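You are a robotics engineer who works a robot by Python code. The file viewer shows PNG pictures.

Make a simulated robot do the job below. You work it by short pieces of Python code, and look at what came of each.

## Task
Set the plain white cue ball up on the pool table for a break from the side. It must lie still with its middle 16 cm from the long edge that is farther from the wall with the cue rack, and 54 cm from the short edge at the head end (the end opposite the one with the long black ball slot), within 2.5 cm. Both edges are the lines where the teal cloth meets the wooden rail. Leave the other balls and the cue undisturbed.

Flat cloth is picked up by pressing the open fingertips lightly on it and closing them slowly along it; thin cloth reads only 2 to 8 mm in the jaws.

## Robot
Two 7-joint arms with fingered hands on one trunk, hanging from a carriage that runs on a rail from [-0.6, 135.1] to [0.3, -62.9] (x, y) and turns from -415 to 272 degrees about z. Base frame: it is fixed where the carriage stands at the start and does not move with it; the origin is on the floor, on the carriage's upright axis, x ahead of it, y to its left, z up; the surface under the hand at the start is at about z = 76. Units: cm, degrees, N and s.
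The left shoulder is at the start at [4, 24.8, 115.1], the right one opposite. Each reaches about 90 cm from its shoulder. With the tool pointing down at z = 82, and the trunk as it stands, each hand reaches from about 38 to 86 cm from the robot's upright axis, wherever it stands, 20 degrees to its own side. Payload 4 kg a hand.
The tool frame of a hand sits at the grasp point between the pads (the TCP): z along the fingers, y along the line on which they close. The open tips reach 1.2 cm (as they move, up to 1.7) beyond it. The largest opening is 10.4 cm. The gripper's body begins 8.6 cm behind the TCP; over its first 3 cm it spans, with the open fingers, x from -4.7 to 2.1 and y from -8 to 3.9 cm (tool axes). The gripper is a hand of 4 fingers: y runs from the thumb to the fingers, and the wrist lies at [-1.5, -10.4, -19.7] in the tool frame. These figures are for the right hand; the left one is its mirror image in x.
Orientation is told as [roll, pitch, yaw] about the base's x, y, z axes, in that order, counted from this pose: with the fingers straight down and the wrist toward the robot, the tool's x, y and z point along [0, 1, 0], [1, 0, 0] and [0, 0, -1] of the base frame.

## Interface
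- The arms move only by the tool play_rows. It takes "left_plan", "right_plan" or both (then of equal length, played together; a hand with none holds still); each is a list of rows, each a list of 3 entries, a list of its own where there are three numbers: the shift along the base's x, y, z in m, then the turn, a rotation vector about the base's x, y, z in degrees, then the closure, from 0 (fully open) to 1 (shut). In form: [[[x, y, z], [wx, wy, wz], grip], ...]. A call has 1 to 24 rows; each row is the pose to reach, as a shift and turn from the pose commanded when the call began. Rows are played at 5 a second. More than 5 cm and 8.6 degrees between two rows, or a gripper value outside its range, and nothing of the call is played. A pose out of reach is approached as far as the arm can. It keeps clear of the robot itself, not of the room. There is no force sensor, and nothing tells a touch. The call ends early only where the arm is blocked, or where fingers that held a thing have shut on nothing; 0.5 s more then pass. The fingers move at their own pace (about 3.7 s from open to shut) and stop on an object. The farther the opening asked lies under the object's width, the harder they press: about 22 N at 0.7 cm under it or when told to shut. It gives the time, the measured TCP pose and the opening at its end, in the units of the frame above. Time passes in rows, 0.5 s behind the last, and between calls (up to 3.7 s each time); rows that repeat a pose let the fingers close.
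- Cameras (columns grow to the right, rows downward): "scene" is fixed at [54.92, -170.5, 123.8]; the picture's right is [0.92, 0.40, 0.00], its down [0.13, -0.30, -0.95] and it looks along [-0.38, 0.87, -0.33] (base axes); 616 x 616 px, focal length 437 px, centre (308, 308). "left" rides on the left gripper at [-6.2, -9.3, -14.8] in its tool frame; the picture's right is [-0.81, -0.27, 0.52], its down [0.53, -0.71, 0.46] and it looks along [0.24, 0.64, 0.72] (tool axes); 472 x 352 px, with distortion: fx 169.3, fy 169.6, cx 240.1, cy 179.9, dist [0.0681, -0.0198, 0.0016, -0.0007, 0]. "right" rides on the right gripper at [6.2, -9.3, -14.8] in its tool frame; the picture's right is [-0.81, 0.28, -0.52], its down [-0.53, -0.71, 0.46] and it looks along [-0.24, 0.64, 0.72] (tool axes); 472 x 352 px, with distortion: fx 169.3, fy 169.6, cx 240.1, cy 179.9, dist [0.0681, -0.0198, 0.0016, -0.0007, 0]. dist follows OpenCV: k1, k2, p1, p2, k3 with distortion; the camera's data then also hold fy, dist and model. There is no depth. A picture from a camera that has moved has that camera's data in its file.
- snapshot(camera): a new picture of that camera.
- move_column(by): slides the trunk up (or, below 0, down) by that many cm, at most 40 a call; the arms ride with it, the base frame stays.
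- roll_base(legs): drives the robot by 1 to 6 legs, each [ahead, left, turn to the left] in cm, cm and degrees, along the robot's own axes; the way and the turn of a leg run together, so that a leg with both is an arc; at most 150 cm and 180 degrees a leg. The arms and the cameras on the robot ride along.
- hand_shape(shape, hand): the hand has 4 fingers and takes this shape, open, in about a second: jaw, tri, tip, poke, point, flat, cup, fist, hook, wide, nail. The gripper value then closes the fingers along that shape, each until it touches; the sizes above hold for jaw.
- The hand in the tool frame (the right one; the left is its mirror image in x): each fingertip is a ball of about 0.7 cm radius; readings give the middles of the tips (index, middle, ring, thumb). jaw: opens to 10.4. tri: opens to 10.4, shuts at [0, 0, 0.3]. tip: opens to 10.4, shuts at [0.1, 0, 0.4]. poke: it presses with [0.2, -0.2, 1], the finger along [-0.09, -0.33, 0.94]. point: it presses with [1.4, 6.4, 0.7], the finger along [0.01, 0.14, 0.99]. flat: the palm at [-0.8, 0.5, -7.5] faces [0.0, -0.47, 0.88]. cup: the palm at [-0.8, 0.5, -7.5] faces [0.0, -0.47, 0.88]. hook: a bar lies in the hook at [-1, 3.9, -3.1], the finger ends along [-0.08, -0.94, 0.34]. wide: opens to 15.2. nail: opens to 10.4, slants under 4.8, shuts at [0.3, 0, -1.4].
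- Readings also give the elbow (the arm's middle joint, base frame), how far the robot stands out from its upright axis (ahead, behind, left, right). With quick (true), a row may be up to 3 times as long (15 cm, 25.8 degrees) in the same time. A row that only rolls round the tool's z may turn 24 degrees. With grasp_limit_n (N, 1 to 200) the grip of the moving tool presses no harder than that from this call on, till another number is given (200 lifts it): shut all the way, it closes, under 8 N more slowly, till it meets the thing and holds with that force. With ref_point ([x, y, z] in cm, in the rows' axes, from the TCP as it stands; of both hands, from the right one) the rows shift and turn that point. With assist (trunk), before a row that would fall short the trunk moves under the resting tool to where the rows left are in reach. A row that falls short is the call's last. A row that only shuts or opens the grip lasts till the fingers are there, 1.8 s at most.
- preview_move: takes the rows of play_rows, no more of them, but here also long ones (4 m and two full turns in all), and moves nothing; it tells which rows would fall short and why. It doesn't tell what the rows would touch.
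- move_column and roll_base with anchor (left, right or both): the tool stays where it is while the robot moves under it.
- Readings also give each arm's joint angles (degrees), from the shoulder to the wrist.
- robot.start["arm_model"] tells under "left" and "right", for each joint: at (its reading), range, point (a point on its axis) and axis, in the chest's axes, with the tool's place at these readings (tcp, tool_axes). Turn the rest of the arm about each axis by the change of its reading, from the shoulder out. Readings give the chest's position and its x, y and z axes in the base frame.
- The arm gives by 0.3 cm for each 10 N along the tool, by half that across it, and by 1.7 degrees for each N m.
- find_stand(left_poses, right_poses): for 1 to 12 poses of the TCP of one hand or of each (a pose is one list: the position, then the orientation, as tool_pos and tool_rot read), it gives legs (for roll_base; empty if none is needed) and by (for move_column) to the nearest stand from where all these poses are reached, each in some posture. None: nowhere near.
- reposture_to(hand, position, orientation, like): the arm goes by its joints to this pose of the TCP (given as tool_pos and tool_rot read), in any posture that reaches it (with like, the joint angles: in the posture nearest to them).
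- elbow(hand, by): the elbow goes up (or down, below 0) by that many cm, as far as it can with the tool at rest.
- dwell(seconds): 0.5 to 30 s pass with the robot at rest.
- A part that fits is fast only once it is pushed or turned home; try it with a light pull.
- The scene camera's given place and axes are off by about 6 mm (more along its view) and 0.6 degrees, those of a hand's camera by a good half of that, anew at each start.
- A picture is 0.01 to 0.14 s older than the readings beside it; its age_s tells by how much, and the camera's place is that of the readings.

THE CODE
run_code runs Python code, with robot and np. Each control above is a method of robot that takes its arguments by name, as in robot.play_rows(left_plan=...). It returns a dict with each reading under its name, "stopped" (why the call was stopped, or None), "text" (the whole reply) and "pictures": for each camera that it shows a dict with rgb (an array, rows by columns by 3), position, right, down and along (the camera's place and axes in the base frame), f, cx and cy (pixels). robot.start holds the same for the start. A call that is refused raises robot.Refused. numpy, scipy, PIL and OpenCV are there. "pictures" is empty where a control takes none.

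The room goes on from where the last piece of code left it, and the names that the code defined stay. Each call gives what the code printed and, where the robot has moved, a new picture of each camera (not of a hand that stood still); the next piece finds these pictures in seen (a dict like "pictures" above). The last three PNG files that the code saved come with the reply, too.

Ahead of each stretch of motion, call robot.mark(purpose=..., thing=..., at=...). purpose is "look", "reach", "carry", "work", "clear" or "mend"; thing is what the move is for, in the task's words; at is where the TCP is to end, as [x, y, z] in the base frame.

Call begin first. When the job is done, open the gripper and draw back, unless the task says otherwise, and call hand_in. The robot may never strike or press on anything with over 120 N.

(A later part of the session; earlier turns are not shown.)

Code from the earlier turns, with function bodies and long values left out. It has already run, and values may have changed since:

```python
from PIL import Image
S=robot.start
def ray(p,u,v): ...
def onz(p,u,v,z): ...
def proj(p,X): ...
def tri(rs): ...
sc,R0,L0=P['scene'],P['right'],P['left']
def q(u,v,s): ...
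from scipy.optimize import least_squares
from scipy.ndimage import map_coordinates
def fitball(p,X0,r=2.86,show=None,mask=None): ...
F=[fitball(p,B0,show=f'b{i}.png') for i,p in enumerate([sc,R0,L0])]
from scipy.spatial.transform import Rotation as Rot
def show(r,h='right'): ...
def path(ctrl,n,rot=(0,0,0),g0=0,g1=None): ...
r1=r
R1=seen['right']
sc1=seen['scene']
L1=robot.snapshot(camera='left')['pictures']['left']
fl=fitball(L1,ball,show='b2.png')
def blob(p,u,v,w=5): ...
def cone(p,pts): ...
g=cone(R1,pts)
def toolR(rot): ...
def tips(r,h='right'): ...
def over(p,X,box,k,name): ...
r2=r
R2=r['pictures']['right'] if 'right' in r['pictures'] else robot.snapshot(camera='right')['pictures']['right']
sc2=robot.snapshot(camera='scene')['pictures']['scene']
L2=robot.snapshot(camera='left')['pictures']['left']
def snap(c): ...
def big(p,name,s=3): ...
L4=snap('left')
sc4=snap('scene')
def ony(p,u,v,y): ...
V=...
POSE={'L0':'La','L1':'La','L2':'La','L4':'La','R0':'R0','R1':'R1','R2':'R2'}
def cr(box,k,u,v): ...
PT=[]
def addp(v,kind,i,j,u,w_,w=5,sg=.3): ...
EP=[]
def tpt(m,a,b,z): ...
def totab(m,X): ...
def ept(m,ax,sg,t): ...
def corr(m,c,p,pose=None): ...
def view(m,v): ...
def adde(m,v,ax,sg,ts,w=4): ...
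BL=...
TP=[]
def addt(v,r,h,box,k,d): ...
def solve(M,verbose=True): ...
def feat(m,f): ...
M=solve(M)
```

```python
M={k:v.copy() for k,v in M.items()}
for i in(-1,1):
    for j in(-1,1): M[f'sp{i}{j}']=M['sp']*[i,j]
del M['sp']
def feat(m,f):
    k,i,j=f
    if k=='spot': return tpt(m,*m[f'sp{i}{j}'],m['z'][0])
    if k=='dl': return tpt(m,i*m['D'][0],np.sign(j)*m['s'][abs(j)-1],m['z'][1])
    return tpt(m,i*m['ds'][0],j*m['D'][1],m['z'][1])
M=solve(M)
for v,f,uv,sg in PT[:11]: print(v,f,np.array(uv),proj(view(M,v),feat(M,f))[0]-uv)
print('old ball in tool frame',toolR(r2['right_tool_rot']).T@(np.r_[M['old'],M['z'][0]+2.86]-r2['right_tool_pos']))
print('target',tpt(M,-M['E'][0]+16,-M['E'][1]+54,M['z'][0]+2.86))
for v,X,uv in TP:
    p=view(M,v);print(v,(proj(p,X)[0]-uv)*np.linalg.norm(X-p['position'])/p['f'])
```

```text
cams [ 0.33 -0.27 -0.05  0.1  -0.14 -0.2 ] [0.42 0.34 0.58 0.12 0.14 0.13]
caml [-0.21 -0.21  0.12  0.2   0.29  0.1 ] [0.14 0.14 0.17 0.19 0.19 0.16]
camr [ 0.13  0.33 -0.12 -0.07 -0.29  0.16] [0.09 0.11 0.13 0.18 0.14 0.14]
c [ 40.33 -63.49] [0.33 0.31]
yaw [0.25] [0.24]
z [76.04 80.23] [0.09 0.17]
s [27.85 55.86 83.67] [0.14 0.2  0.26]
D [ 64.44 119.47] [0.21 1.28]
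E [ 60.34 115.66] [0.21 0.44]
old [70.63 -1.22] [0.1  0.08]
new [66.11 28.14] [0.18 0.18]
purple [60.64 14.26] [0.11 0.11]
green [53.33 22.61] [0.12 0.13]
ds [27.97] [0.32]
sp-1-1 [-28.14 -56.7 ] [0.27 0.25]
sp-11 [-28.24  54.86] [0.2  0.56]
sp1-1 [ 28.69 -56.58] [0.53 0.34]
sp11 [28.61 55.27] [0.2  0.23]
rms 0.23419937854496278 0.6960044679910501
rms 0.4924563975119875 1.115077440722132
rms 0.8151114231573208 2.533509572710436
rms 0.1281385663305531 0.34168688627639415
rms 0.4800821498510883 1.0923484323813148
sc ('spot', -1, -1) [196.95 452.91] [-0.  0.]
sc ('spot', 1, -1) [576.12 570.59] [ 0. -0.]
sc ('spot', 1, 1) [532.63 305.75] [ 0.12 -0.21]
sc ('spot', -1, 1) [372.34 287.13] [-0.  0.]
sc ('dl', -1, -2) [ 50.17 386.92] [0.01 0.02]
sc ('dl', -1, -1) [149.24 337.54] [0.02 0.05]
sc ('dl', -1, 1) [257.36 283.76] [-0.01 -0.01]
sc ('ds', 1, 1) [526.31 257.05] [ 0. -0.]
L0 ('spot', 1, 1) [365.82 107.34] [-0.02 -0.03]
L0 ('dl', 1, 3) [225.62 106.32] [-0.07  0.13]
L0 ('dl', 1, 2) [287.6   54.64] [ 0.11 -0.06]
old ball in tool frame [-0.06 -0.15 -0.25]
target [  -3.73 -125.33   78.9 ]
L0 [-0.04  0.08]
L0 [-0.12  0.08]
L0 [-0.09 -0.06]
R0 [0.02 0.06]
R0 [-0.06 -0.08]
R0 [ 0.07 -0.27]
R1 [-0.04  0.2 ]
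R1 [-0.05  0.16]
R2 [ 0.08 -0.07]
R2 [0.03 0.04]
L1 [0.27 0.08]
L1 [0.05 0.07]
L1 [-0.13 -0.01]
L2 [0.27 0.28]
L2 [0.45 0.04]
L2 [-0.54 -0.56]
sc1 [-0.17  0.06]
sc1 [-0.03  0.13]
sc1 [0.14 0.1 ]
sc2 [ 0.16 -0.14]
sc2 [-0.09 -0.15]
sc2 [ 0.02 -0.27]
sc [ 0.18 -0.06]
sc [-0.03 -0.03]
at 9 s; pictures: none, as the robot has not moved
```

```python
ball=np.r_[M['new'],M['z'][0]+2.86];YAW=46
G=ball-toolR([0,0,YAW])@np.array([.5,0,-.6]);print(G)
dl=G-np.array(r2['left_tool_pos']);dr=np.array([58,-16,100.])-np.array(r2['right_tool_pos'])
lp=path([dl+[0,0,20],dl+[0,0,12],dl],15,rot=(0,0,YAW),g0=0,g1=.05)
rp=path([[0,0,12],dr],15,g0=.75,g1=0)
pv=robot.preview_move(left_plan=lp,right_plan=rp);print(pv['text'])
others={'white':ball,'purple':np.r_[M['purple'],78.9],'green':np.r_[M['green'],78.9]}
for row in lp:
    p=np.array(r2['left_tool_pos'])+np.array(row[0])*100;T=p+np.array(S['left_fingertips'])@toolR([0,0,row[1][2]]).T
    print(p,round(row[1][2]),{k:round(float(np.linalg.norm(T-b,axis=1).min()-3.6),1) for k,b in others.items()})
```

```text
[66.47 27.8  78.3 ]
every row is in reach
left fingertips at the last pose, as now bent (base frame): [[70.9, 31.6, 78.0], [69.8, 32.9, 77.9], [68.6, 34.1, 78.3], [62.4, 23.6, 78.1]]
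right fingertips at the last pose, as now bent (base frame): [[60.0, -15.2, 99.5], [60.0, -16.9, 99.5], [57.3, -18.5, 105.4], [55.9, -16.0, 99.6]]
[47.53 21.25 98.43] 1 {'white': 19.9, 'purple': 18.0, 'green': 15.6}
[48.58 21.62 98.41] 2 {'white': 19.3, 'purple': 17.8, 'green': 15.6}
[50.28 22.2  98.33] 4 {'white': 18.4, 'purple': 17.5, 'green': 15.7}
[52.54 22.98 98.14] 8 {'white': 17.1, 'purple': 17.4, 'green': 16.0}
[55.26 23.92 97.73] 11 {'white': 15.7, 'purple': 17.6, 'green': 15.4}
[58.27 24.96 96.94] 16 {'white': 14.3, 'purple': 17.9, 'green': 14.2}
[61.29 26.01 95.49] 21 {'white': 12.7, 'purple': 16.0, 'green': 12.9}
[63.83 26.88 93.14] 25 {'white': 10.7, 'purple': 13.7, 'green': 11.4}
[65.4  27.43 90.06] 30 {'white': 8.3, 'purple': 11.3, 'green': 9.4}
[66.12 27.68 86.87] 34 {'white': 5.9, 'purple': 9.0, 'green': 7.5}
[66.38 27.77 83.98] 38 {'white': 4.0, 'purple': 7.3, 'green': 6.2}
[66.45 27.79 81.58] 42 {'white': 2.8, 'purple': 6.3, 'green': 5.5}
[66.47 27.8  79.78] 44 {'white': 2.3, 'purple': 5.9, 'green': 5.3}
[66.47 27.8  78.67] 45 {'white': 2.3, 'purple': 5.8, 'green': 5.4}
[66.47 27.8  78.3 ] 46 {'white': 2.3, 'purple': 5.8, 'green': 5.5}
at 9 s; pictures: scene
```

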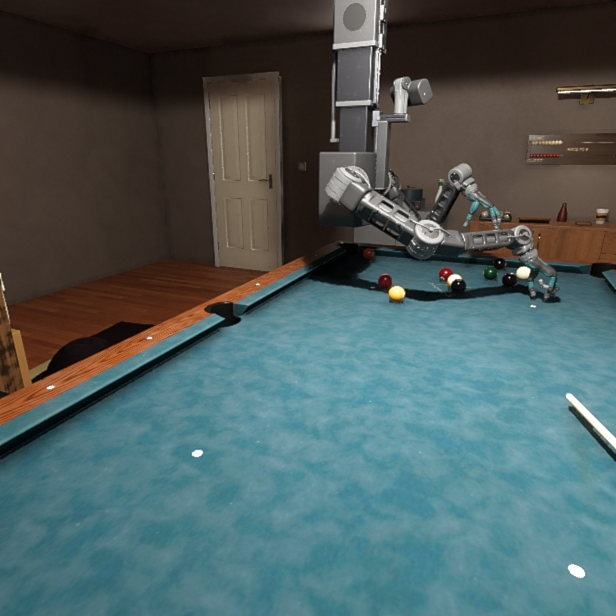

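```python
robot.mark(purpose='mend',thing='plain white cue ball',at=[round(float(x),1) for x in G])
r=robot.play_rows(left_plan=lp,right_plan=rp);show(r,'left');r5=r;print(r['right_tool_pos'],r['right_elbow'])
L5=snap('left');sc5=snap('scene');R5=snap('right')
def outline(p,X,rad=2.86):
    d=X-p['position'];D=np.linalg.norm(d);d/=D;a=np.arcsin(rad/D);e1=np.cross(d,[0,0,1.]);e1/=np.linalg.norm(e1);e2=np.cross(d,e1)
    return np.array([p['position']+D*(np.cos(a)*d+np.sin(a)*(np.cos(t)*e1+np.sin(t)*e2)) for t in np.radians(np.arange(0,360,15))])
p=corr(M,'l',L5);over(p,np.r_[tips(r,'left'),outline(p,ball)],(170,140,310,300),6,'a.png')
p=corr(M,'s',sc5);over(p,np.r_[tips(r,'left'),outline(p,ball)],(480,230,560,300),12,'b.png')
print('ball in tool',toolR(r['left_tool_rot']).T@(ball-r['left_tool_pos']))
```

```text
{'stopped': None, 'clock': 12.2, 'left_tool_pos': [66.44, 27.87, 78.26], 'left_tool_rot': [-0.1, -0.2, 46.1], 'left_finger_gap': 9.48, 'left_fingertips': [[-0.6, 5.74, 0.38], [1.13, 5.67, 0.37], [2.73, 5.82, -0.03], [-0.01, -5.65, 0.19]], 'left_joint angles': [38.5, 18.7, -30.2, 76.7, -1.5, -88.8, 66.0], 'left_elbow': [25.23, 33.75, 92.39], 'chest position': [-0.01, -0.02, 115.2], 'robot x, y, heading': [0.07, -0.32, -0.0]}
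[57.96, -15.94, 99.85] [28.35, -41.28, 101.46]
ball in tool [ 0.43 -0.03 -0.64]
at 13 s; pictures: scene, right, left, a.png, b.png
```

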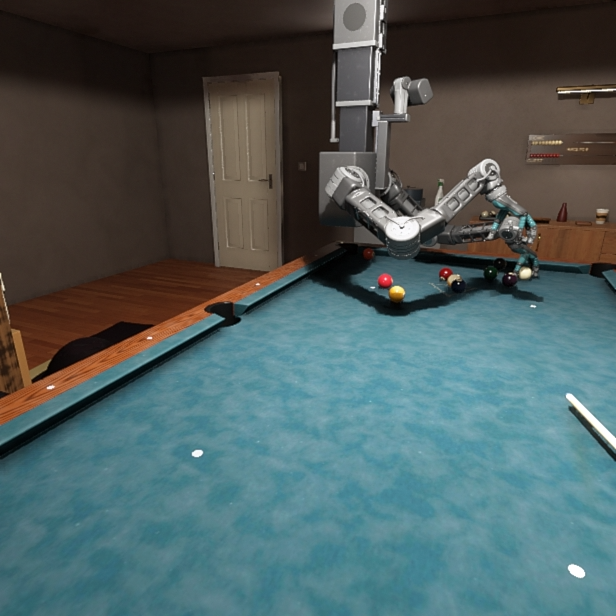

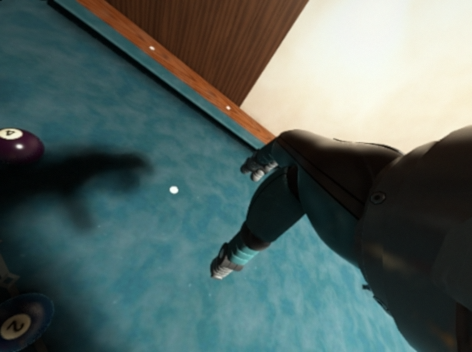

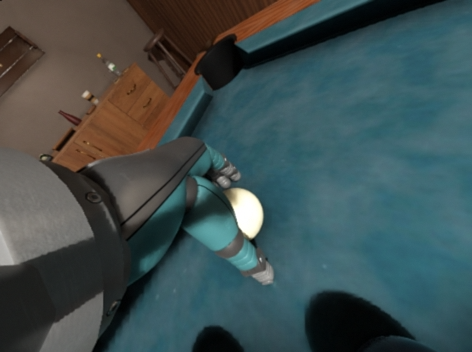

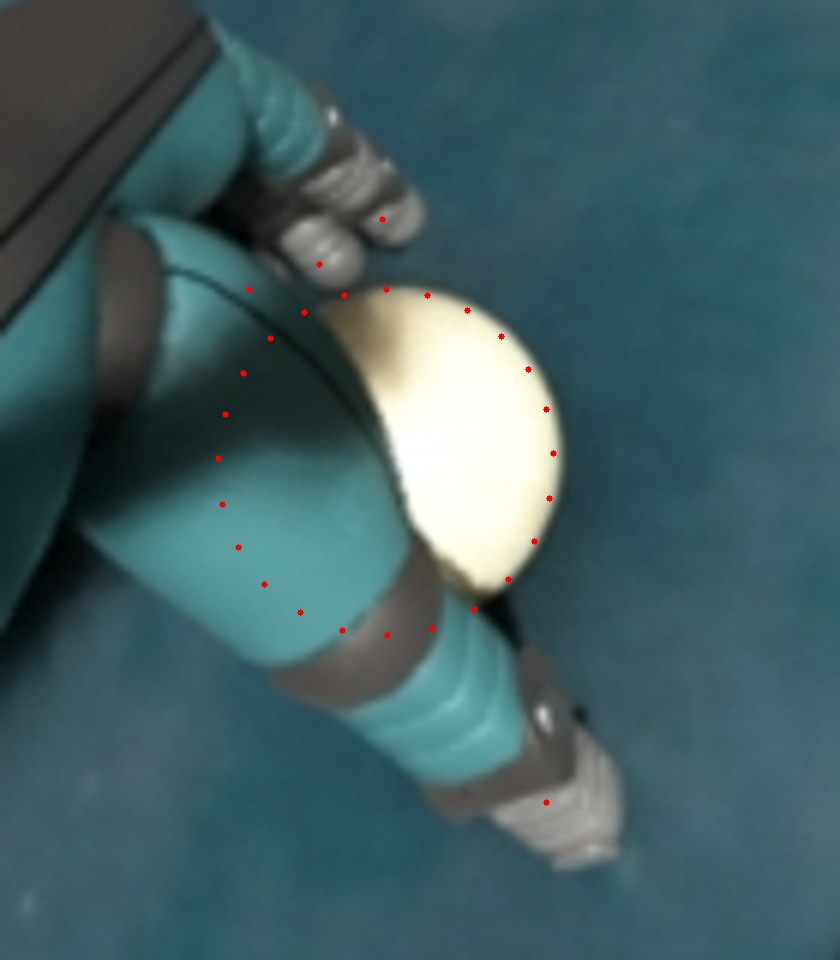

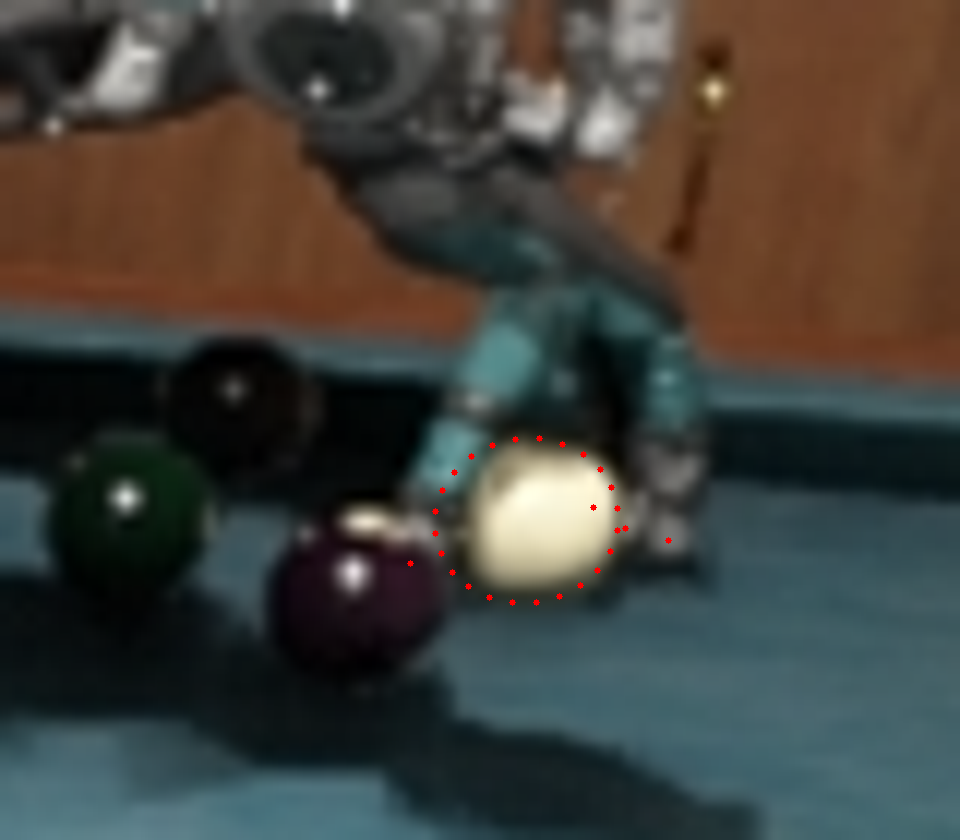

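```python
sh=[.0011,-.001,0]
r=robot.play_rows(left_plan=[[sh,[0,0,0],.12],[sh,[0,0,0],.36],[sh,[0,0,0],.6]],grasp_limit_n=4);show(r,'left');r6=r
L6=snap('left');sc6=snap('scene')
p=corr(M,'l',L6);over(p,np.r_[tips(r,'left'),outline(p,ball)],(170,140,310,300),6,'a.png')
p=corr(M,'s',sc6);over(p,np.r_[tips(r,'left'),outline(p,ball)],(480,230,560,300),12,'b.png')
print('ball in tool',toolR(r['left_tool_rot']).T@(ball-r['left_tool_pos']),np.linalg.norm(tips(r,'left')-ball,axis=1))
```

```text
{'stopped': None, 'clock': 16.5, 'left_tool_pos': [66.6, 27.82, 78.32], 'left_tool_rot': [-0.1, -0.2, 46.1], 'left_finger_gap': 4.29, 'left_fingertips': [[-0.6, 2.55, 0.35], [1.03, 2.88, 0.41], [2.63, 2.77, 0.04], [-0.03, -2.85, 0.3]], 'left_joint angles': [38.8, 18.6, -30.2, 76.3, -1.5, -88.7, 65.9], 'left_elbow': [25.68, 33.72, 92.31], 'chest position': [-0.01, -0.01, 115.2], 'robot x, y, heading': [0.07, -0.32, -0.0]}
ball in tool [ 0.58 -0.11 -0.58] [3.05 3.18 3.59 2.95]
at 17 s; pictures: scene, left, a.png, b.png
```

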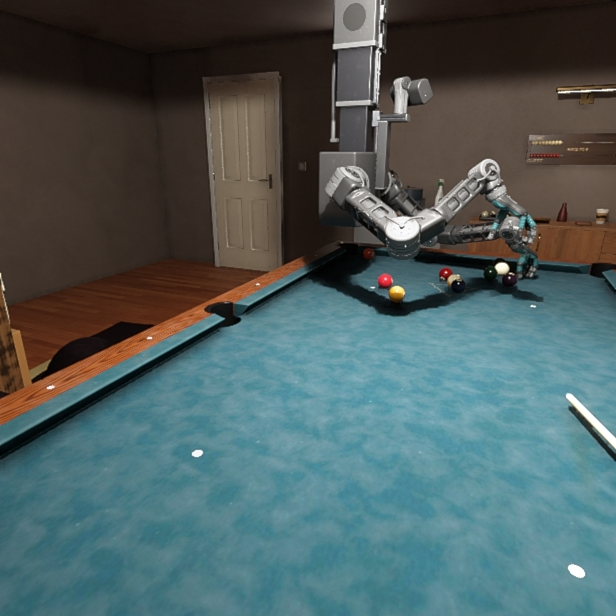

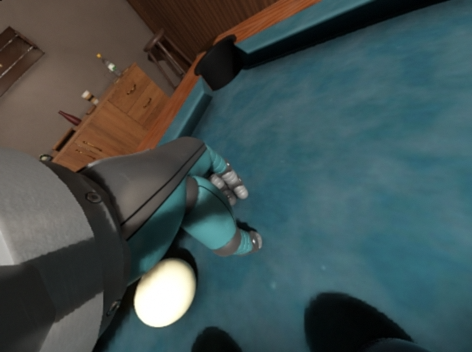

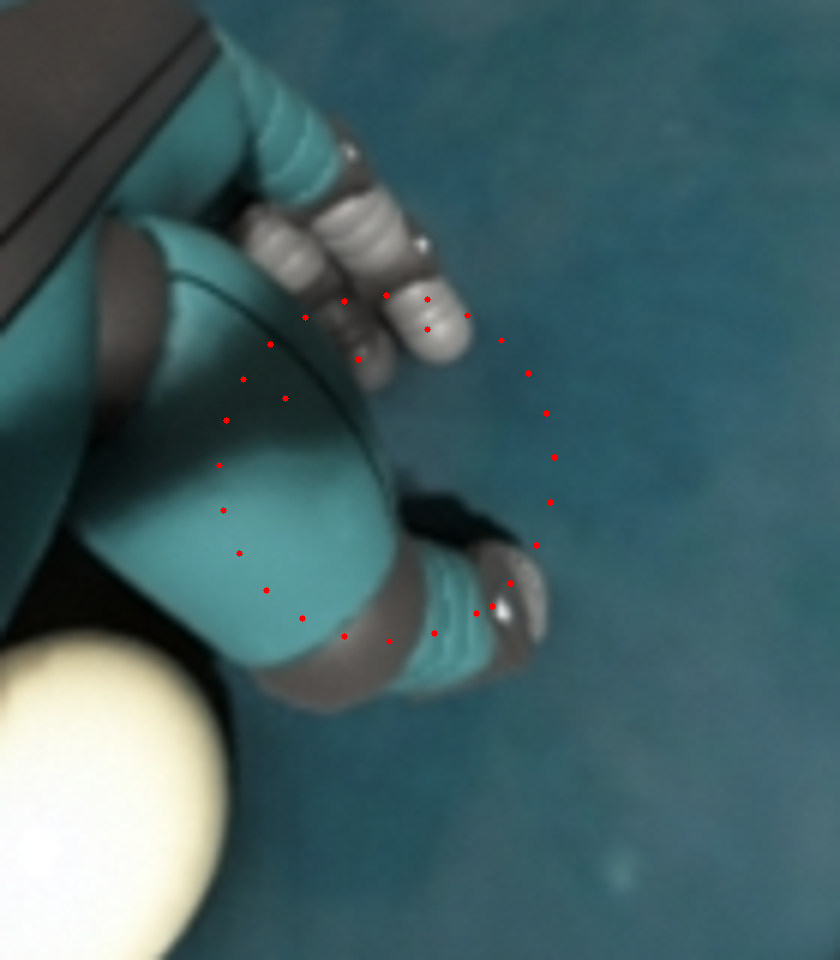

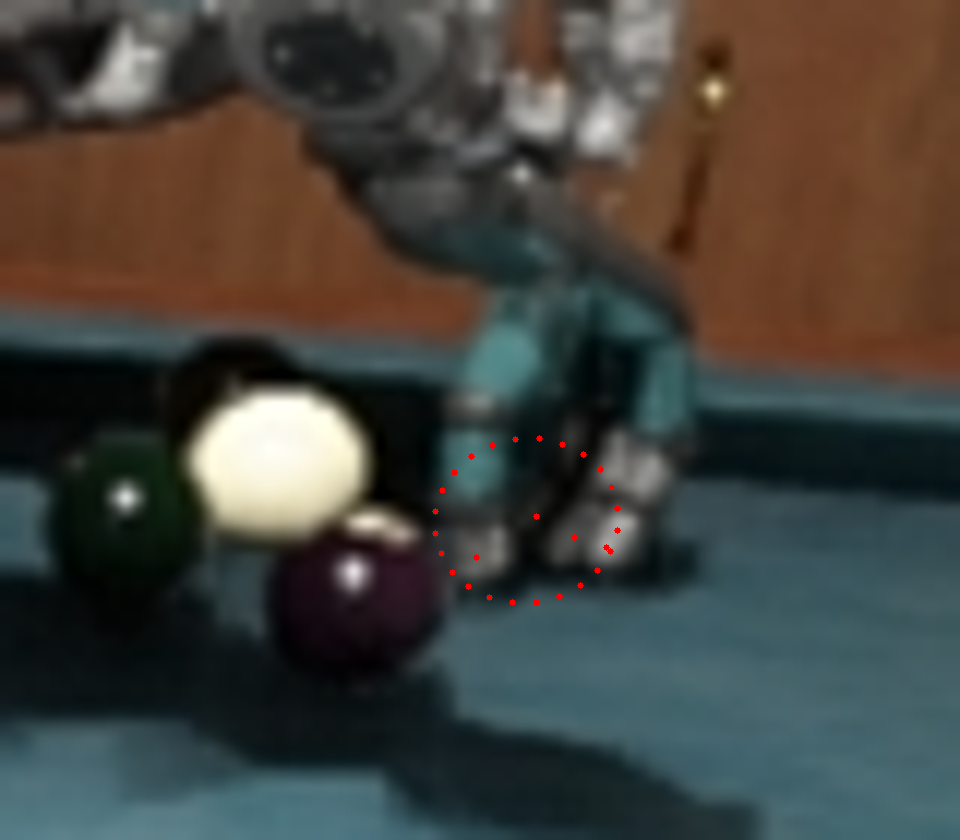

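```python
L7=snap('left');sc7=snap('scene')
big(L6,'a.png',2);big(L7,'b.png',3);over(sc7,None,(420,235,560,305),9,'c.png')
print(r6['text'])
```

```text
clock: 16.5
left_tool_pos: [66.6, 27.82, 78.32]
left_tool_rot: [-0.1, -0.2, 46.1]
left_finger_gap: 4.29
left_shape: jaw
left_fingertips: [[-0.6, 2.55, 0.35], [1.03, 2.88, 0.41], [2.63, 2.77, 0.04], [-0.03, -2.85, 0.3]]
left_joint angles: [38.8, 18.6, -30.2, 76.3, -1.5, -88.7, 65.9]
left_elbow: [25.68, 33.72, 92.31]
right_tool_pos: [57.96, -15.94, 99.85]
right_tool_rot: [0.1, 0.1, 0.0]
right_finger_gap: 9.62
right_shape: tri
right_fingertips: [[0.88, 5.83, 0.24], [-0.76, 5.9, 0.38], [-2.47, -0.68, -5.39], [0.05, -5.94, 0.14]]
right_joint angles: [57.0, 34.2, -42.6, 108.8, 38.9, -98.6, 46.0]
right_elbow: [28.45, -41.23, 101.8]
left joints allow a turn about the tool's z of: [130.0, -60.0]
trunk travel left (down, up): [-43.3, 33.0]
robot x, y, heading: [0.07, -0.32, -0.0]
stands out: [71.3, 9.4, 41.5, 49.4]
chest position: [-0.01, -0.01, 115.2]
chest axes: [[1.0, 0.0, 0.0], [0.0, 1.0, 0.0], [0.0, 0.0, 1.0]]
at 19 s; pictures: a.png, b.png, c.png
```

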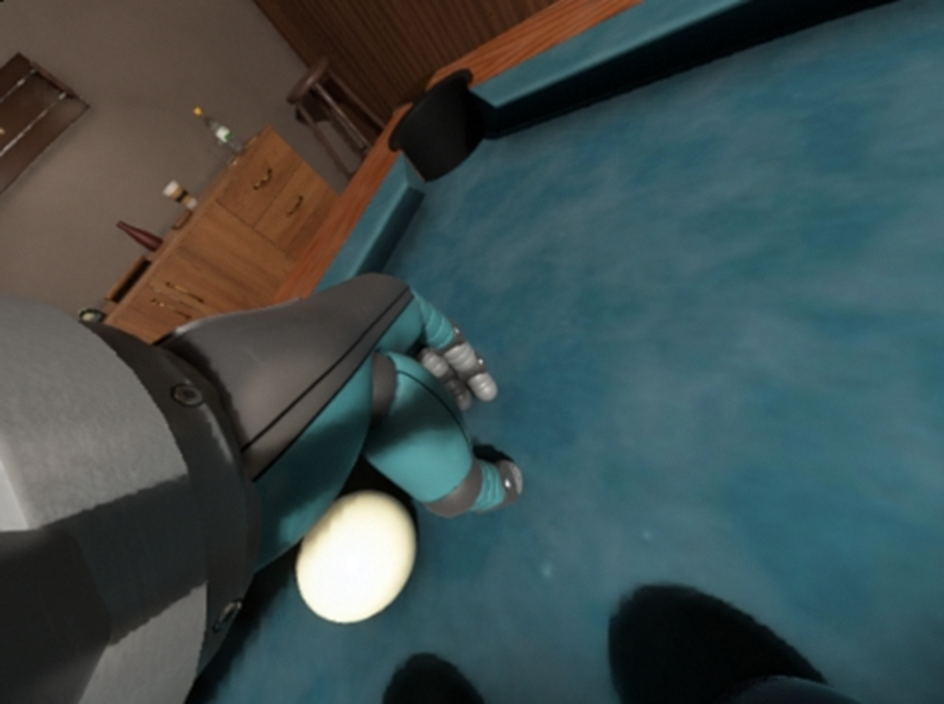

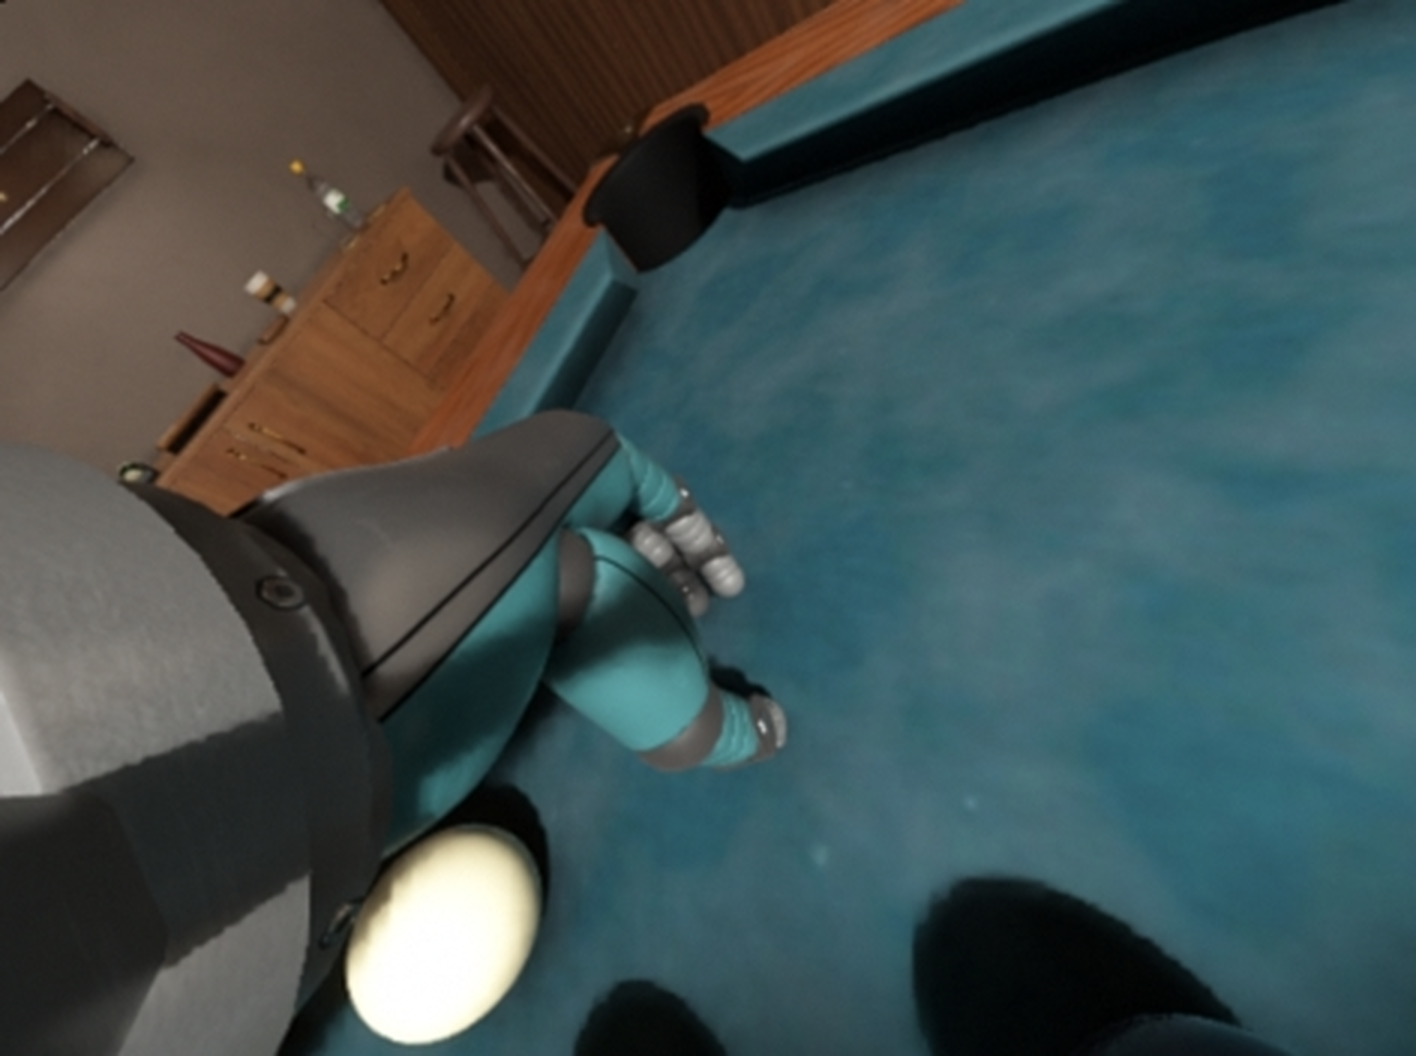

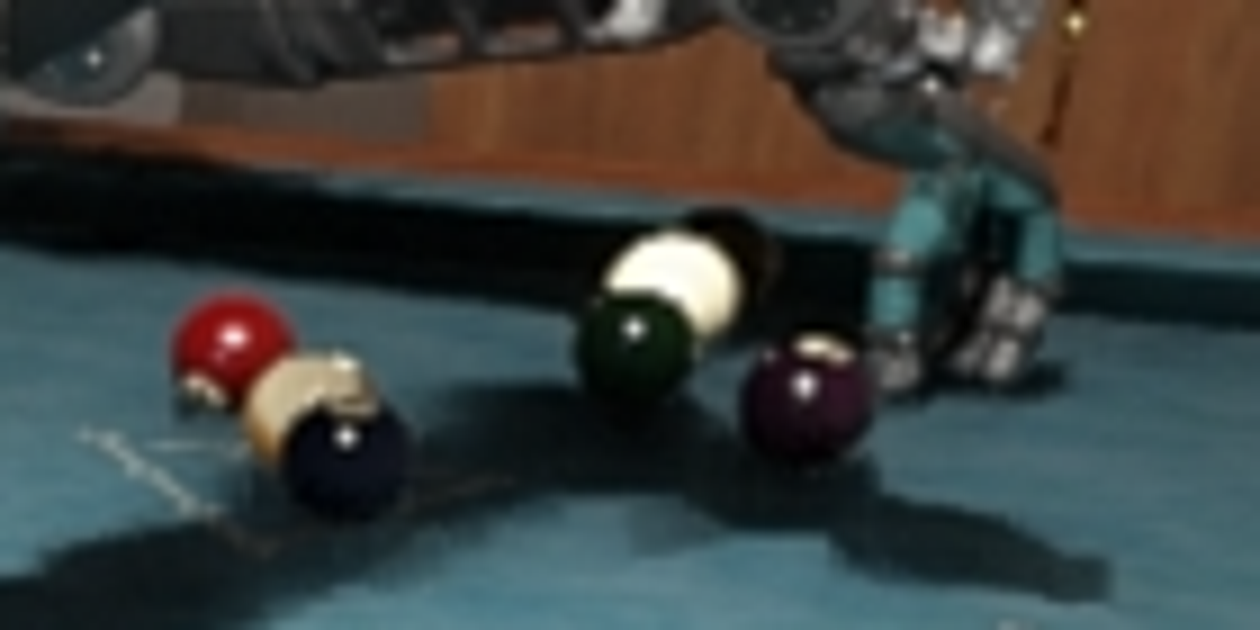

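```python
L8=snap('left');sc8=snap('scene')
Rt=toolR(r6['left_tool_rot']);tc=np.array(r6['left_tool_pos'])
for nm,p,uv in [('6',L6,q(357,555,2)),('7',L7,q(445,930,3)),('8',L8,q(445,930,3))]:
    p=corr(M,'l',p);X=onz(p,*uv,78.9);f=fitball(p,X,show='b.png');X=f[0]+f[1]*(78.9-f[0][2])/f[1][2]
    print(nm,X,f[0]+f[1]*2.8575/np.sin(f[2]),'r',np.linalg.norm(X-f[0])*np.sin(f[2]),'tool',Rt.T@(X-tc),np.linalg.norm(X-ball))
ball3=X
p=view(M,'L0');black=onz(p,*cr((180,140),6,121,675),78.9);print('black',black,'green',M['green'],'purple',M['purple'])
maroon=onz(p,*q(1178,905,3),78.9);nine=onz(p,*q(1325,697,3),78.9);print(maroon,nine)
print('cushion nose',onz(p,*q(552,760,3),79.8),onz(p,*q(566,1000,3),79.8))
def gam(p,box,k,gm=.6):
    a=(255*(p['rgb']/255.)**gm).astype(np.uint8);return np.array(Image.fromarray(a).crop(box).resize(((box[2]-box[0])*k,(box[3]-box[1])*k),Image.LANCZOS))
Image.fromarray(np.hstack([gam(L5,(200,150,290,295),7),gam(L8,(200,150,290,295),7)])).save('a.png')
Image.fromarray(np.hstack([gam(sc1,(515,235,580,290),11,.8),gam(sc4,(515,252,580,307),11,.8)])).save('c.png')
```

```text
6 [58.75 31.7  78.9 ] [58.62 32.04 78.57] r 2.792636913943086 tool [ 8.35 -2.64 -0.6 ] 8.169596053379884
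7 [54.88 33.54 78.9 ] [54.68 33.87 78.62] r 2.8024264927890754 tool [12.41 -4.   -0.62] 12.46128665973059
8 [54.88 33.53 78.9 ] [54.69 33.86 78.62] r 2.802226134218663 tool [12.4  -4.01 -0.62] 12.449511369681407
black [56.07 43.22 78.9 ] green [53.33 22.61] purple [60.64 14.26]
[36.55 12.95 78.9 ] [41.29  2.65 78.9 ]
cushion nose [57.69 47.58 79.8 ] [42.19 47.36 79.8 ]
at 21 s; pictures: b.png, a.png, c.png
```

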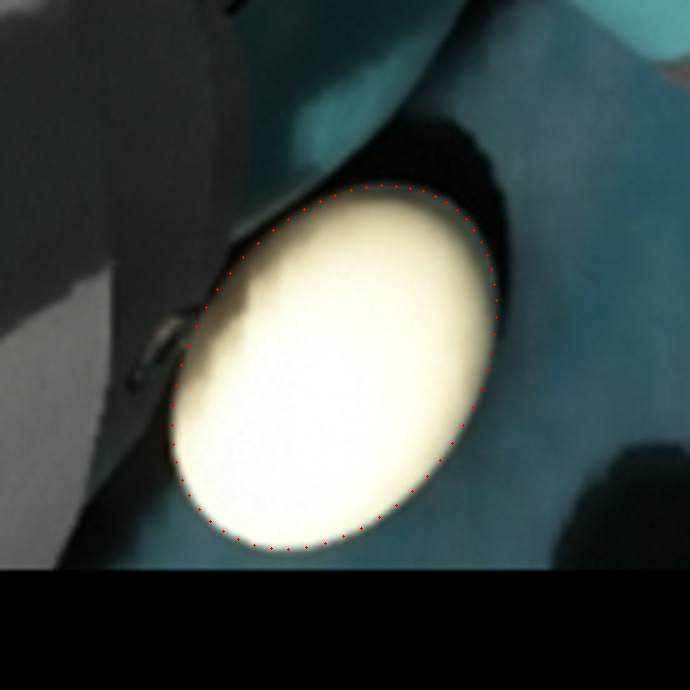

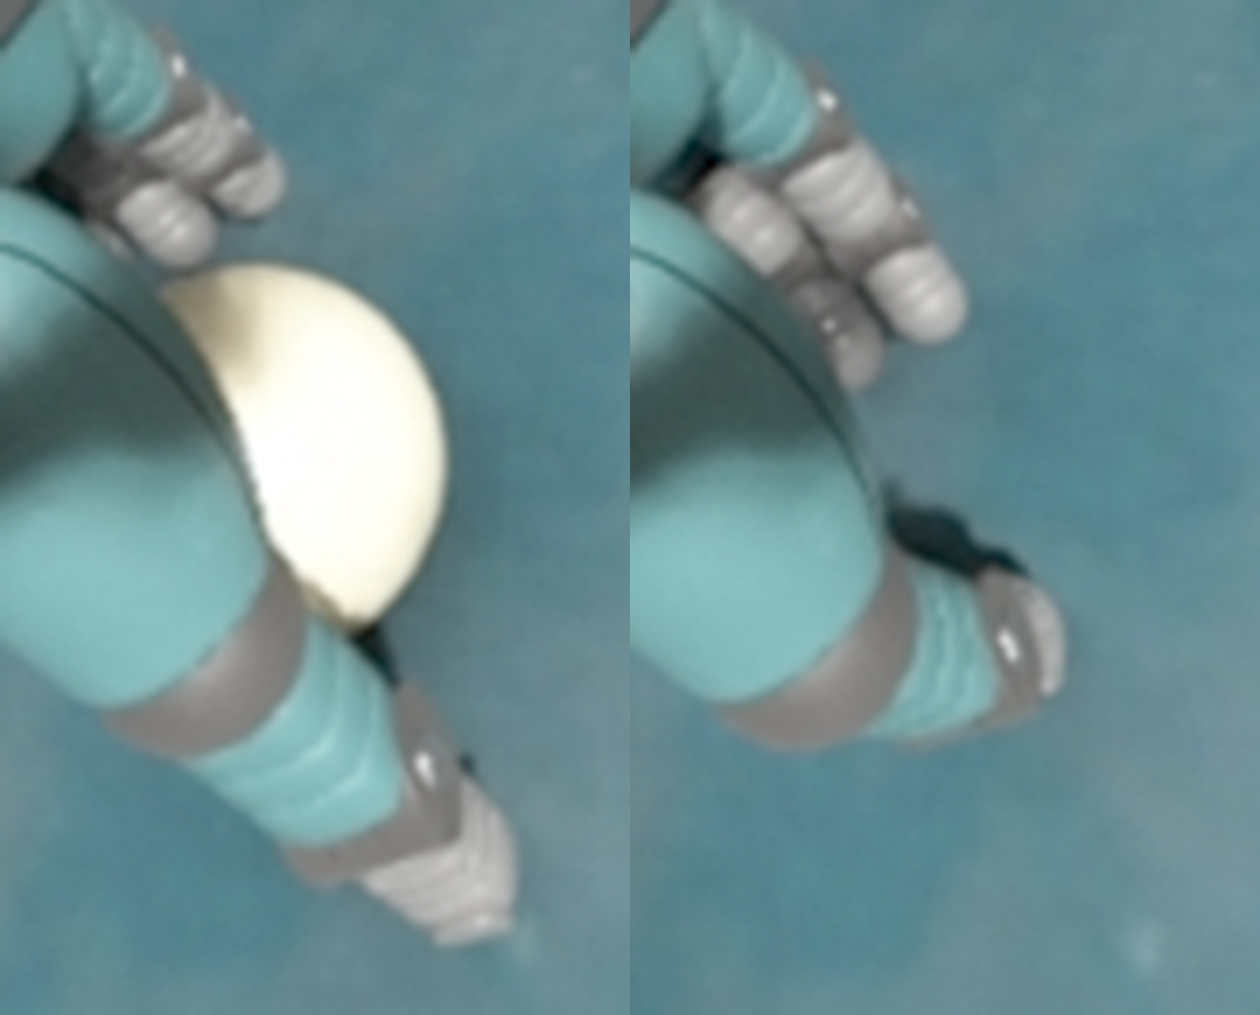

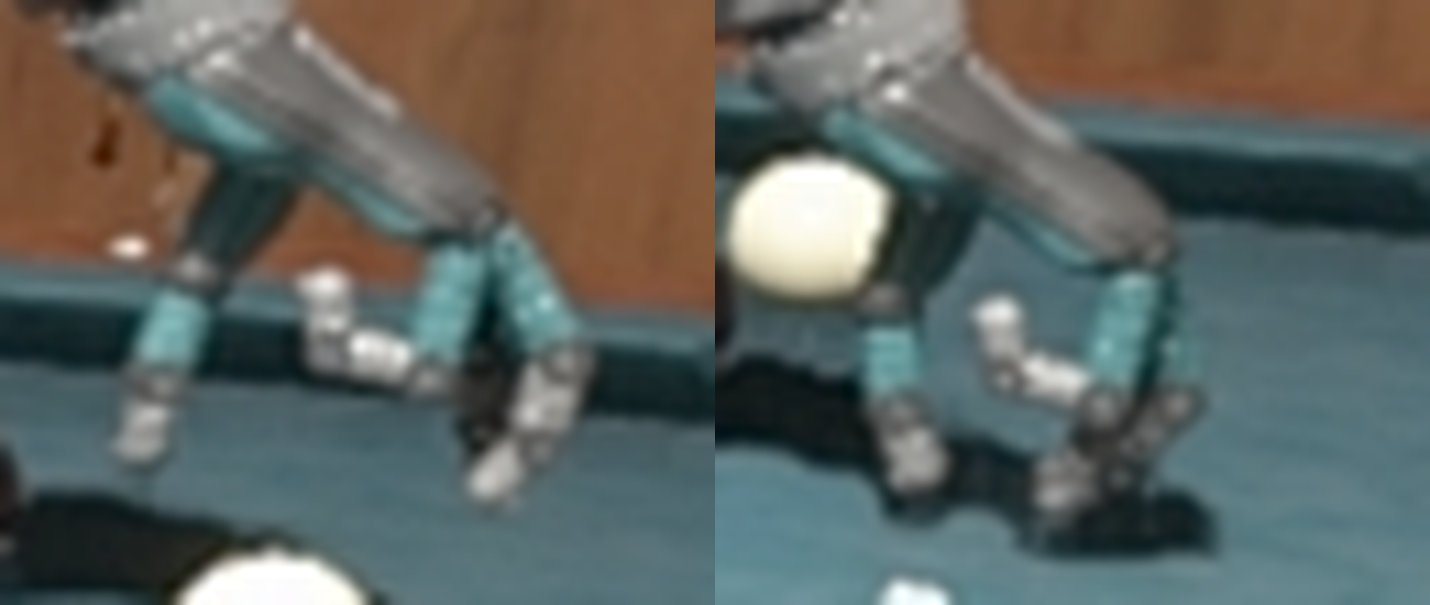

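```python
ball=np.array([54.85,33.57,78.9]);ZC=M['z'][0]
def pair(B,psi,phi,a,ztip,tipc={'left':np.array([-.05,0,.3]),'right':np.array([.05,0,.3])}):
    out={}
    for h,s in(('left',1),('right',-1)):
        rot=[-s*phi,0,psi];u=s*np.array([-np.sin(np.radians(psi)),np.cos(np.radians(psi)),0])
        out[h]=(np.array([B[0],B[1],ztip])+a*u-toolR(rot)@tipc[h],rot)
    return out
def delta(r,h,pos,rot):
    return pos-np.array(r[h+'_tool_pos']),Rot.from_matrix(toolR(rot)@toolR(r[h+'_tool_rot']).T).as_rotvec(degrees=True)
Q=pair(ball,60,35,2.0,ZC+1.25);print(Q)
print(robot.find_stand(left_poses=[list(map(float,np.r_[Q['left']]))],right_poses=[list(map(float,np.r_[Q['right']]))])['text'])
for hd in (30,40):
    Bm=Rot.from_euler('z',-hd,degrees=True).apply(ball)
    pl={'left':[],'right':[]}
    for a,z in((12,92),(6,83),(3.5,ZC+1.25),(2.0,ZC+1.25),(1.5,ZC+1.25)):
        Qm=pair(Bm,60-hd,35,a,z)
        for h in pl:
            d_,w_=delta(r6,h,*Qm[h]);pl[h].append([list(map(float,d_/100)),list(map(float,w_)),.74])
    print(hd,robot.preview_move(left_plan=pl['left'],right_plan=pl['right'])['text'])
```

```text
{'left': (array([52.93, 34.68, 77.5 ]), [-35, 0, 60]), 'right': (array([56.77, 32.46, 77.5 ]), [35, 0, 60])}
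legs: [[-0.07, 15.0, 0.0], [0.0, 0.0, 30.0]]
by: -10.0
30 every row is in reach
left fingertips at the last pose, as now bent (base frame): [[66.2, 3.8, 77.5], [65.5, 5.1, 76.6], [64.7, 6.4, 75.9], [61.0, 1.5, 77.2]]
right fingertips at the last pose, as now bent (base frame): [[69.7, 3.8, 77.8], [70.5, 2.7, 76.8], [67.1, -4.7, 80.6], [60.0, -2.7, 77.4]]
40 every row is in reach
left fingertips at the last pose, as now bent (base frame): [[65.9, -7.7, 77.5], [65.4, -6.4, 76.6], [64.9, -5.0, 75.9], [60.3, -9.1, 77.2]]
right fingertips at the last pose, as now bent (base frame): [[69.3, -8.4, 77.8], [69.9, -9.6, 76.8], [65.3, -16.3, 80.6], [58.6, -13.1, 77.4]]
at 24 s; pictures: scene
```

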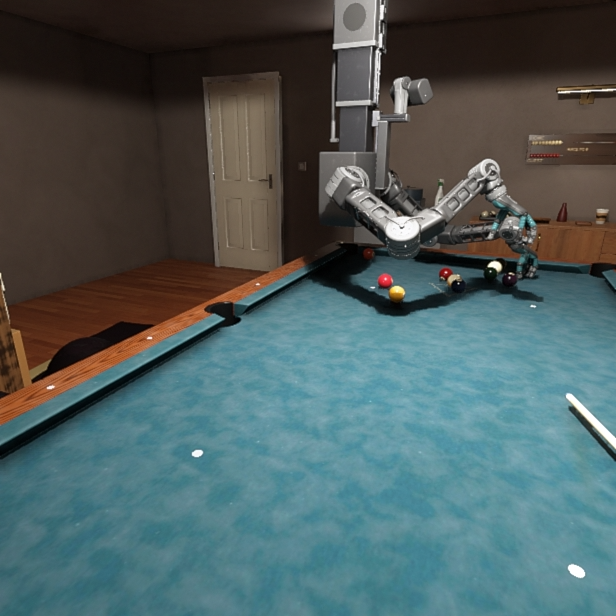

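```python
AM=S['arm_model']
def fk(h,qd):
    m=AM[h];R=np.eye(3);t=np.zeros(3);pts=[]
    for a,p,ax,qq in zip(m['at'],m['point'],m['axis'],qd):
        p=np.array(p);pts.append(R@p+t);Rj=Rot.from_rotvec(np.array(ax)*(qq-a),degrees=True).as_matrix();t=t+R@(p-Rj@p);R=R@Rj
    return R@np.array(m['tcp'])+t,R@np.array(m['tool_axes']).T,np.array(pts)
def iks(h,pos,Rw,q0,ez=None):
    lo,hi=np.array(AM[h]['range']).T
    def f(x):
        p,R,pts=fk(h,x);e=[p-pos,Rot.from_matrix(R@Rw.T).as_rotvec(degrees=True)*.3,(x-q0)*.001]
        if ez is not None:e.append([(pts[3][2]-ez)*.03])
        return np.concatenate(e)
    s=least_squares(f,np.clip(q0,lo+.1,hi-.1),bounds=(lo,hi));p,R,pts=fk(h,s.x);return s.x,np.linalg.norm(p-pos),pts
for hd,col in((35,0),(35,6),(42,0),(42,6)):
    Bm=Rot.from_euler('z',-hd,degrees=True).apply(ball);Qm=pair(Bm,60-hd,35,2,ZC+1.25);c=np.array([0,0,115.2+col])
    for h in Qm:
        for ez in(None,-50):
            x,e,pts=iks(h,Qm[h][0]-c,toolR(Qm[h][1]),np.array(r6[h+'_joint angles']),ez)
            print(hd,col,h,ez,x.round(),round(e,2),'elbow',Rot.from_euler('z',hd,degrees=True).apply(pts[3]+c))
for hd,a,dz in((42,-1,0),(42,2,-6),(42,4,-6)):
    Bm=Rot.from_euler('z',-hd,degrees=True).apply(ball);pl={'left':[],'right':[]}
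    for aa,z in((12,92),(a,ZC+1.25+dz)):
        Qm=pair(Bm,60-hd,35,aa,z)
        for h in pl:
            d_,w_=delta(r6,h,*Qm[h]);pl[h].append([list(map(float,d_/100)),list(map(float,w_)),.74])
    print(hd,a,dz,robot.preview_move(left_plan=pl['left'],right_plan=pl['right'])['text'][:330])
L9=snap('left');p=corr(M,'l',L9);f=fitball(p,ball);print(f[0]+f[1]*(78.9-f[0][2])/f[1][2])
```

```text
35 0 left None [ 26.   5. -37.  86.  -3. -60.  78.] 0.0 elbow [ 2.04 32.69 87.06]
35 0 left -50 [ 19.  -8. -23.  86. -10. -58.  63.] 0.01 elbow [ 2.86 25.44 85.82]
35 0 right None [ 41.  14. -29.  61.  66. -61.  -4.] 0.0 elbow [39.85 -9.98 92.88]
35 0 right -50 [ 36.  -1.  -3.  62.  43. -73. -13.] 0.02 elbow [34.74 -4.75 90.93]
35 6 left None [ 24.   4. -38.  78.  -6. -51.  80.] 0.0 elbow [ 1.57 31.65 92.5 ]
35 6 left -50 [ 17.  -7. -23.  78. -12. -49.  65.] 0.01 elbow [ 2.2  25.31 91.51]
35 6 right None [ 40.  10. -27.  51.  67. -56. -14.] 0.0 elbow [38.64 -8.33 98.36]
35 6 right -50 [ 37.  -2.  -3.  51.  46. -65. -21.] 0.02 elbow [34.89 -4.62 97.12]
42 0 left None [ 30.  -2. -41.  78.  -2. -57.  76.] 0.0 elbow [ 1.88 30.8  88.22]
42 0 left -50 [ 23. -12. -28.  78. -10. -56.  62.] 0.01 elbow [ 2.73 24.73 87.25]
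42 0 right None [ 34.  23. -25.  71.  67. -60.   1.] 0.0 elbow [ 41.61 -11.33  91.59]
42 0 right -50 [ 30.   3.   3.  72.  43. -76. -11.] 0.01 elbow [34.72 -4.39 88.67]
42 6 left None [ 28.  -3. -41.  70.  -5. -48.  77.] 0.0 elbow [ 1.65 29.72 93.73]
42 6 left -50 [ 22. -12. -28.  70. -11. -47.  64.] 0.01 elbow [ 2.3  24.64 92.99]
42 6 right None [ 33.  19. -25.  62.  68. -56.  -8.] 0.0 elbow [ 40.24 -10.03  96.65]
42 6 right -50 [ 30.   3.   3.  63.  45. -69. -18.] 0.02 elbow [34.56 -4.51 94.53]
42 -1 0 every row is in reach
left fingertips at the last pose, as now bent (base frame): [[66.3, -12.4, 77.5], [65.9, -11.0, 76.6], [65.4, -9.6, 75.9], [60.7, -13.6, 77.2]]
right fingertips at the last pose, as now bent (base frame): [[68.2, -8.4, 77.8], [68.7, -9.6, 76.8], [63.9, -16.2, 80.6], [57.3, -12.8, 77.4]]
42 2 -6 every row is in reach
left fingertips at the last pose, as now bent (base frame): [[65.4, -9.5, 71.5], [65.0, -8.2, 70.6], [64.5, -6.7, 69.9], [59.8, -10.8, 71.2]]
right fingertips at the last pose, as now bent (base frame): [[69.1, -11.2, 71.8], [69.7, -12.5, 70.8], [64.8, -19.1, 74.6], [58.3, -15.6, 71.4]]
42 4 -6 every row is in reach
left fingertips at the last pose, as now bent (base frame): [[64.8, -7.6, 71.5], [64.3, -6.3, 70.6], [63.9, -4.8, 69.9], [59.2, -8.9, 71.2]]
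right fingertips at the last pose, as now bent (base frame): [[69.8, -13.1, 71.8], [70.3, -14.4, 70.8], [65.5, -21.0, 74.6], [58.9, -17.5, 71.4]]
[54.87 33.54 78.9 ]
at 26 s; pictures: scene
```

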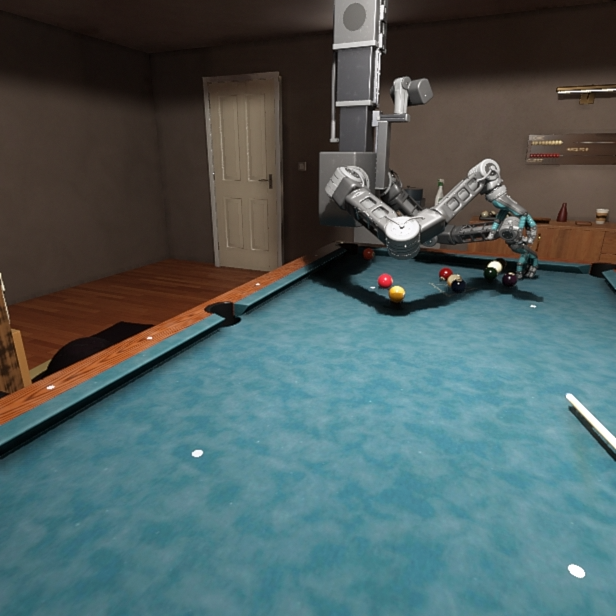

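```python
robot.mark(purpose='mend',thing='plain white cue ball',at=[36.5,62.3,85.8])
r=robot.move_column(by=7.5);print(r['stopped'],r['left_tool_pos'])
assert r['left_tool_pos'][2]>85
r=robot.roll_base(legs=[[0,0,37]]);print(r['stopped'],r['clock'])
r=robot.hand_shape(shape='tip',hand='left')
r=robot.hand_shape(shape='tip',hand='right');r10=r;print(r['text'])
L10=snap('left');R10=snap('right');sc10=snap('scene');big(L10,'a.png',2);big(R10,'b.png',3)
```

```text
None [66.6, 27.94, 85.7]
None 29.9
clock: 31.9
left_tool_pos: [37.02, 62.04, 85.63]
left_tool_rot: [-0.1, -0.3, 82.7]
left_finger_gap: 9.81
left_shape: tip
left_fingertips: [[0.01, 5.79, 0.18], [0.87, -0.38, -4.67], [2.53, -0.7, -5.44], [-0.01, -5.88, 0.14]]
left_joint angles: [38.9, 18.7, -30.5, 76.4, -1.3, -88.7, 66.1]
left_elbow: [0.42, 42.46, 99.87]
right_tool_pos: [56.11, 21.88, 107.38]
right_tool_rot: [0.0, 0.0, 36.6]
right_finger_gap: 9.82
right_shape: tip
right_fingertips: [[-0.02, 5.95, 0.17], [-0.93, -0.29, -4.21], [-2.47, -0.68, -5.39], [0.05, -5.94, 0.14]]
right_joint angles: [57.2, 34.4, -42.9, 108.7, 39.1, -98.4, 46.1]
right_elbow: [47.91, -15.95, 109.47]
trunk travel left (down, up): [-50.8, 25.5]
robot x, y, heading: [0.2, -0.06, 36.8]
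stands out: [71.7, 9.4, 41.5, 49.5]
chest position: [0.11, 0.03, 122.6]
chest axes: [[0.8032, 0.5958, 0.0], [-0.5958, 0.8032, 0.0], [0.0, 0.0, 1.0]]
at 32 s; pictures: scene, right, left, a.png, b.png
```

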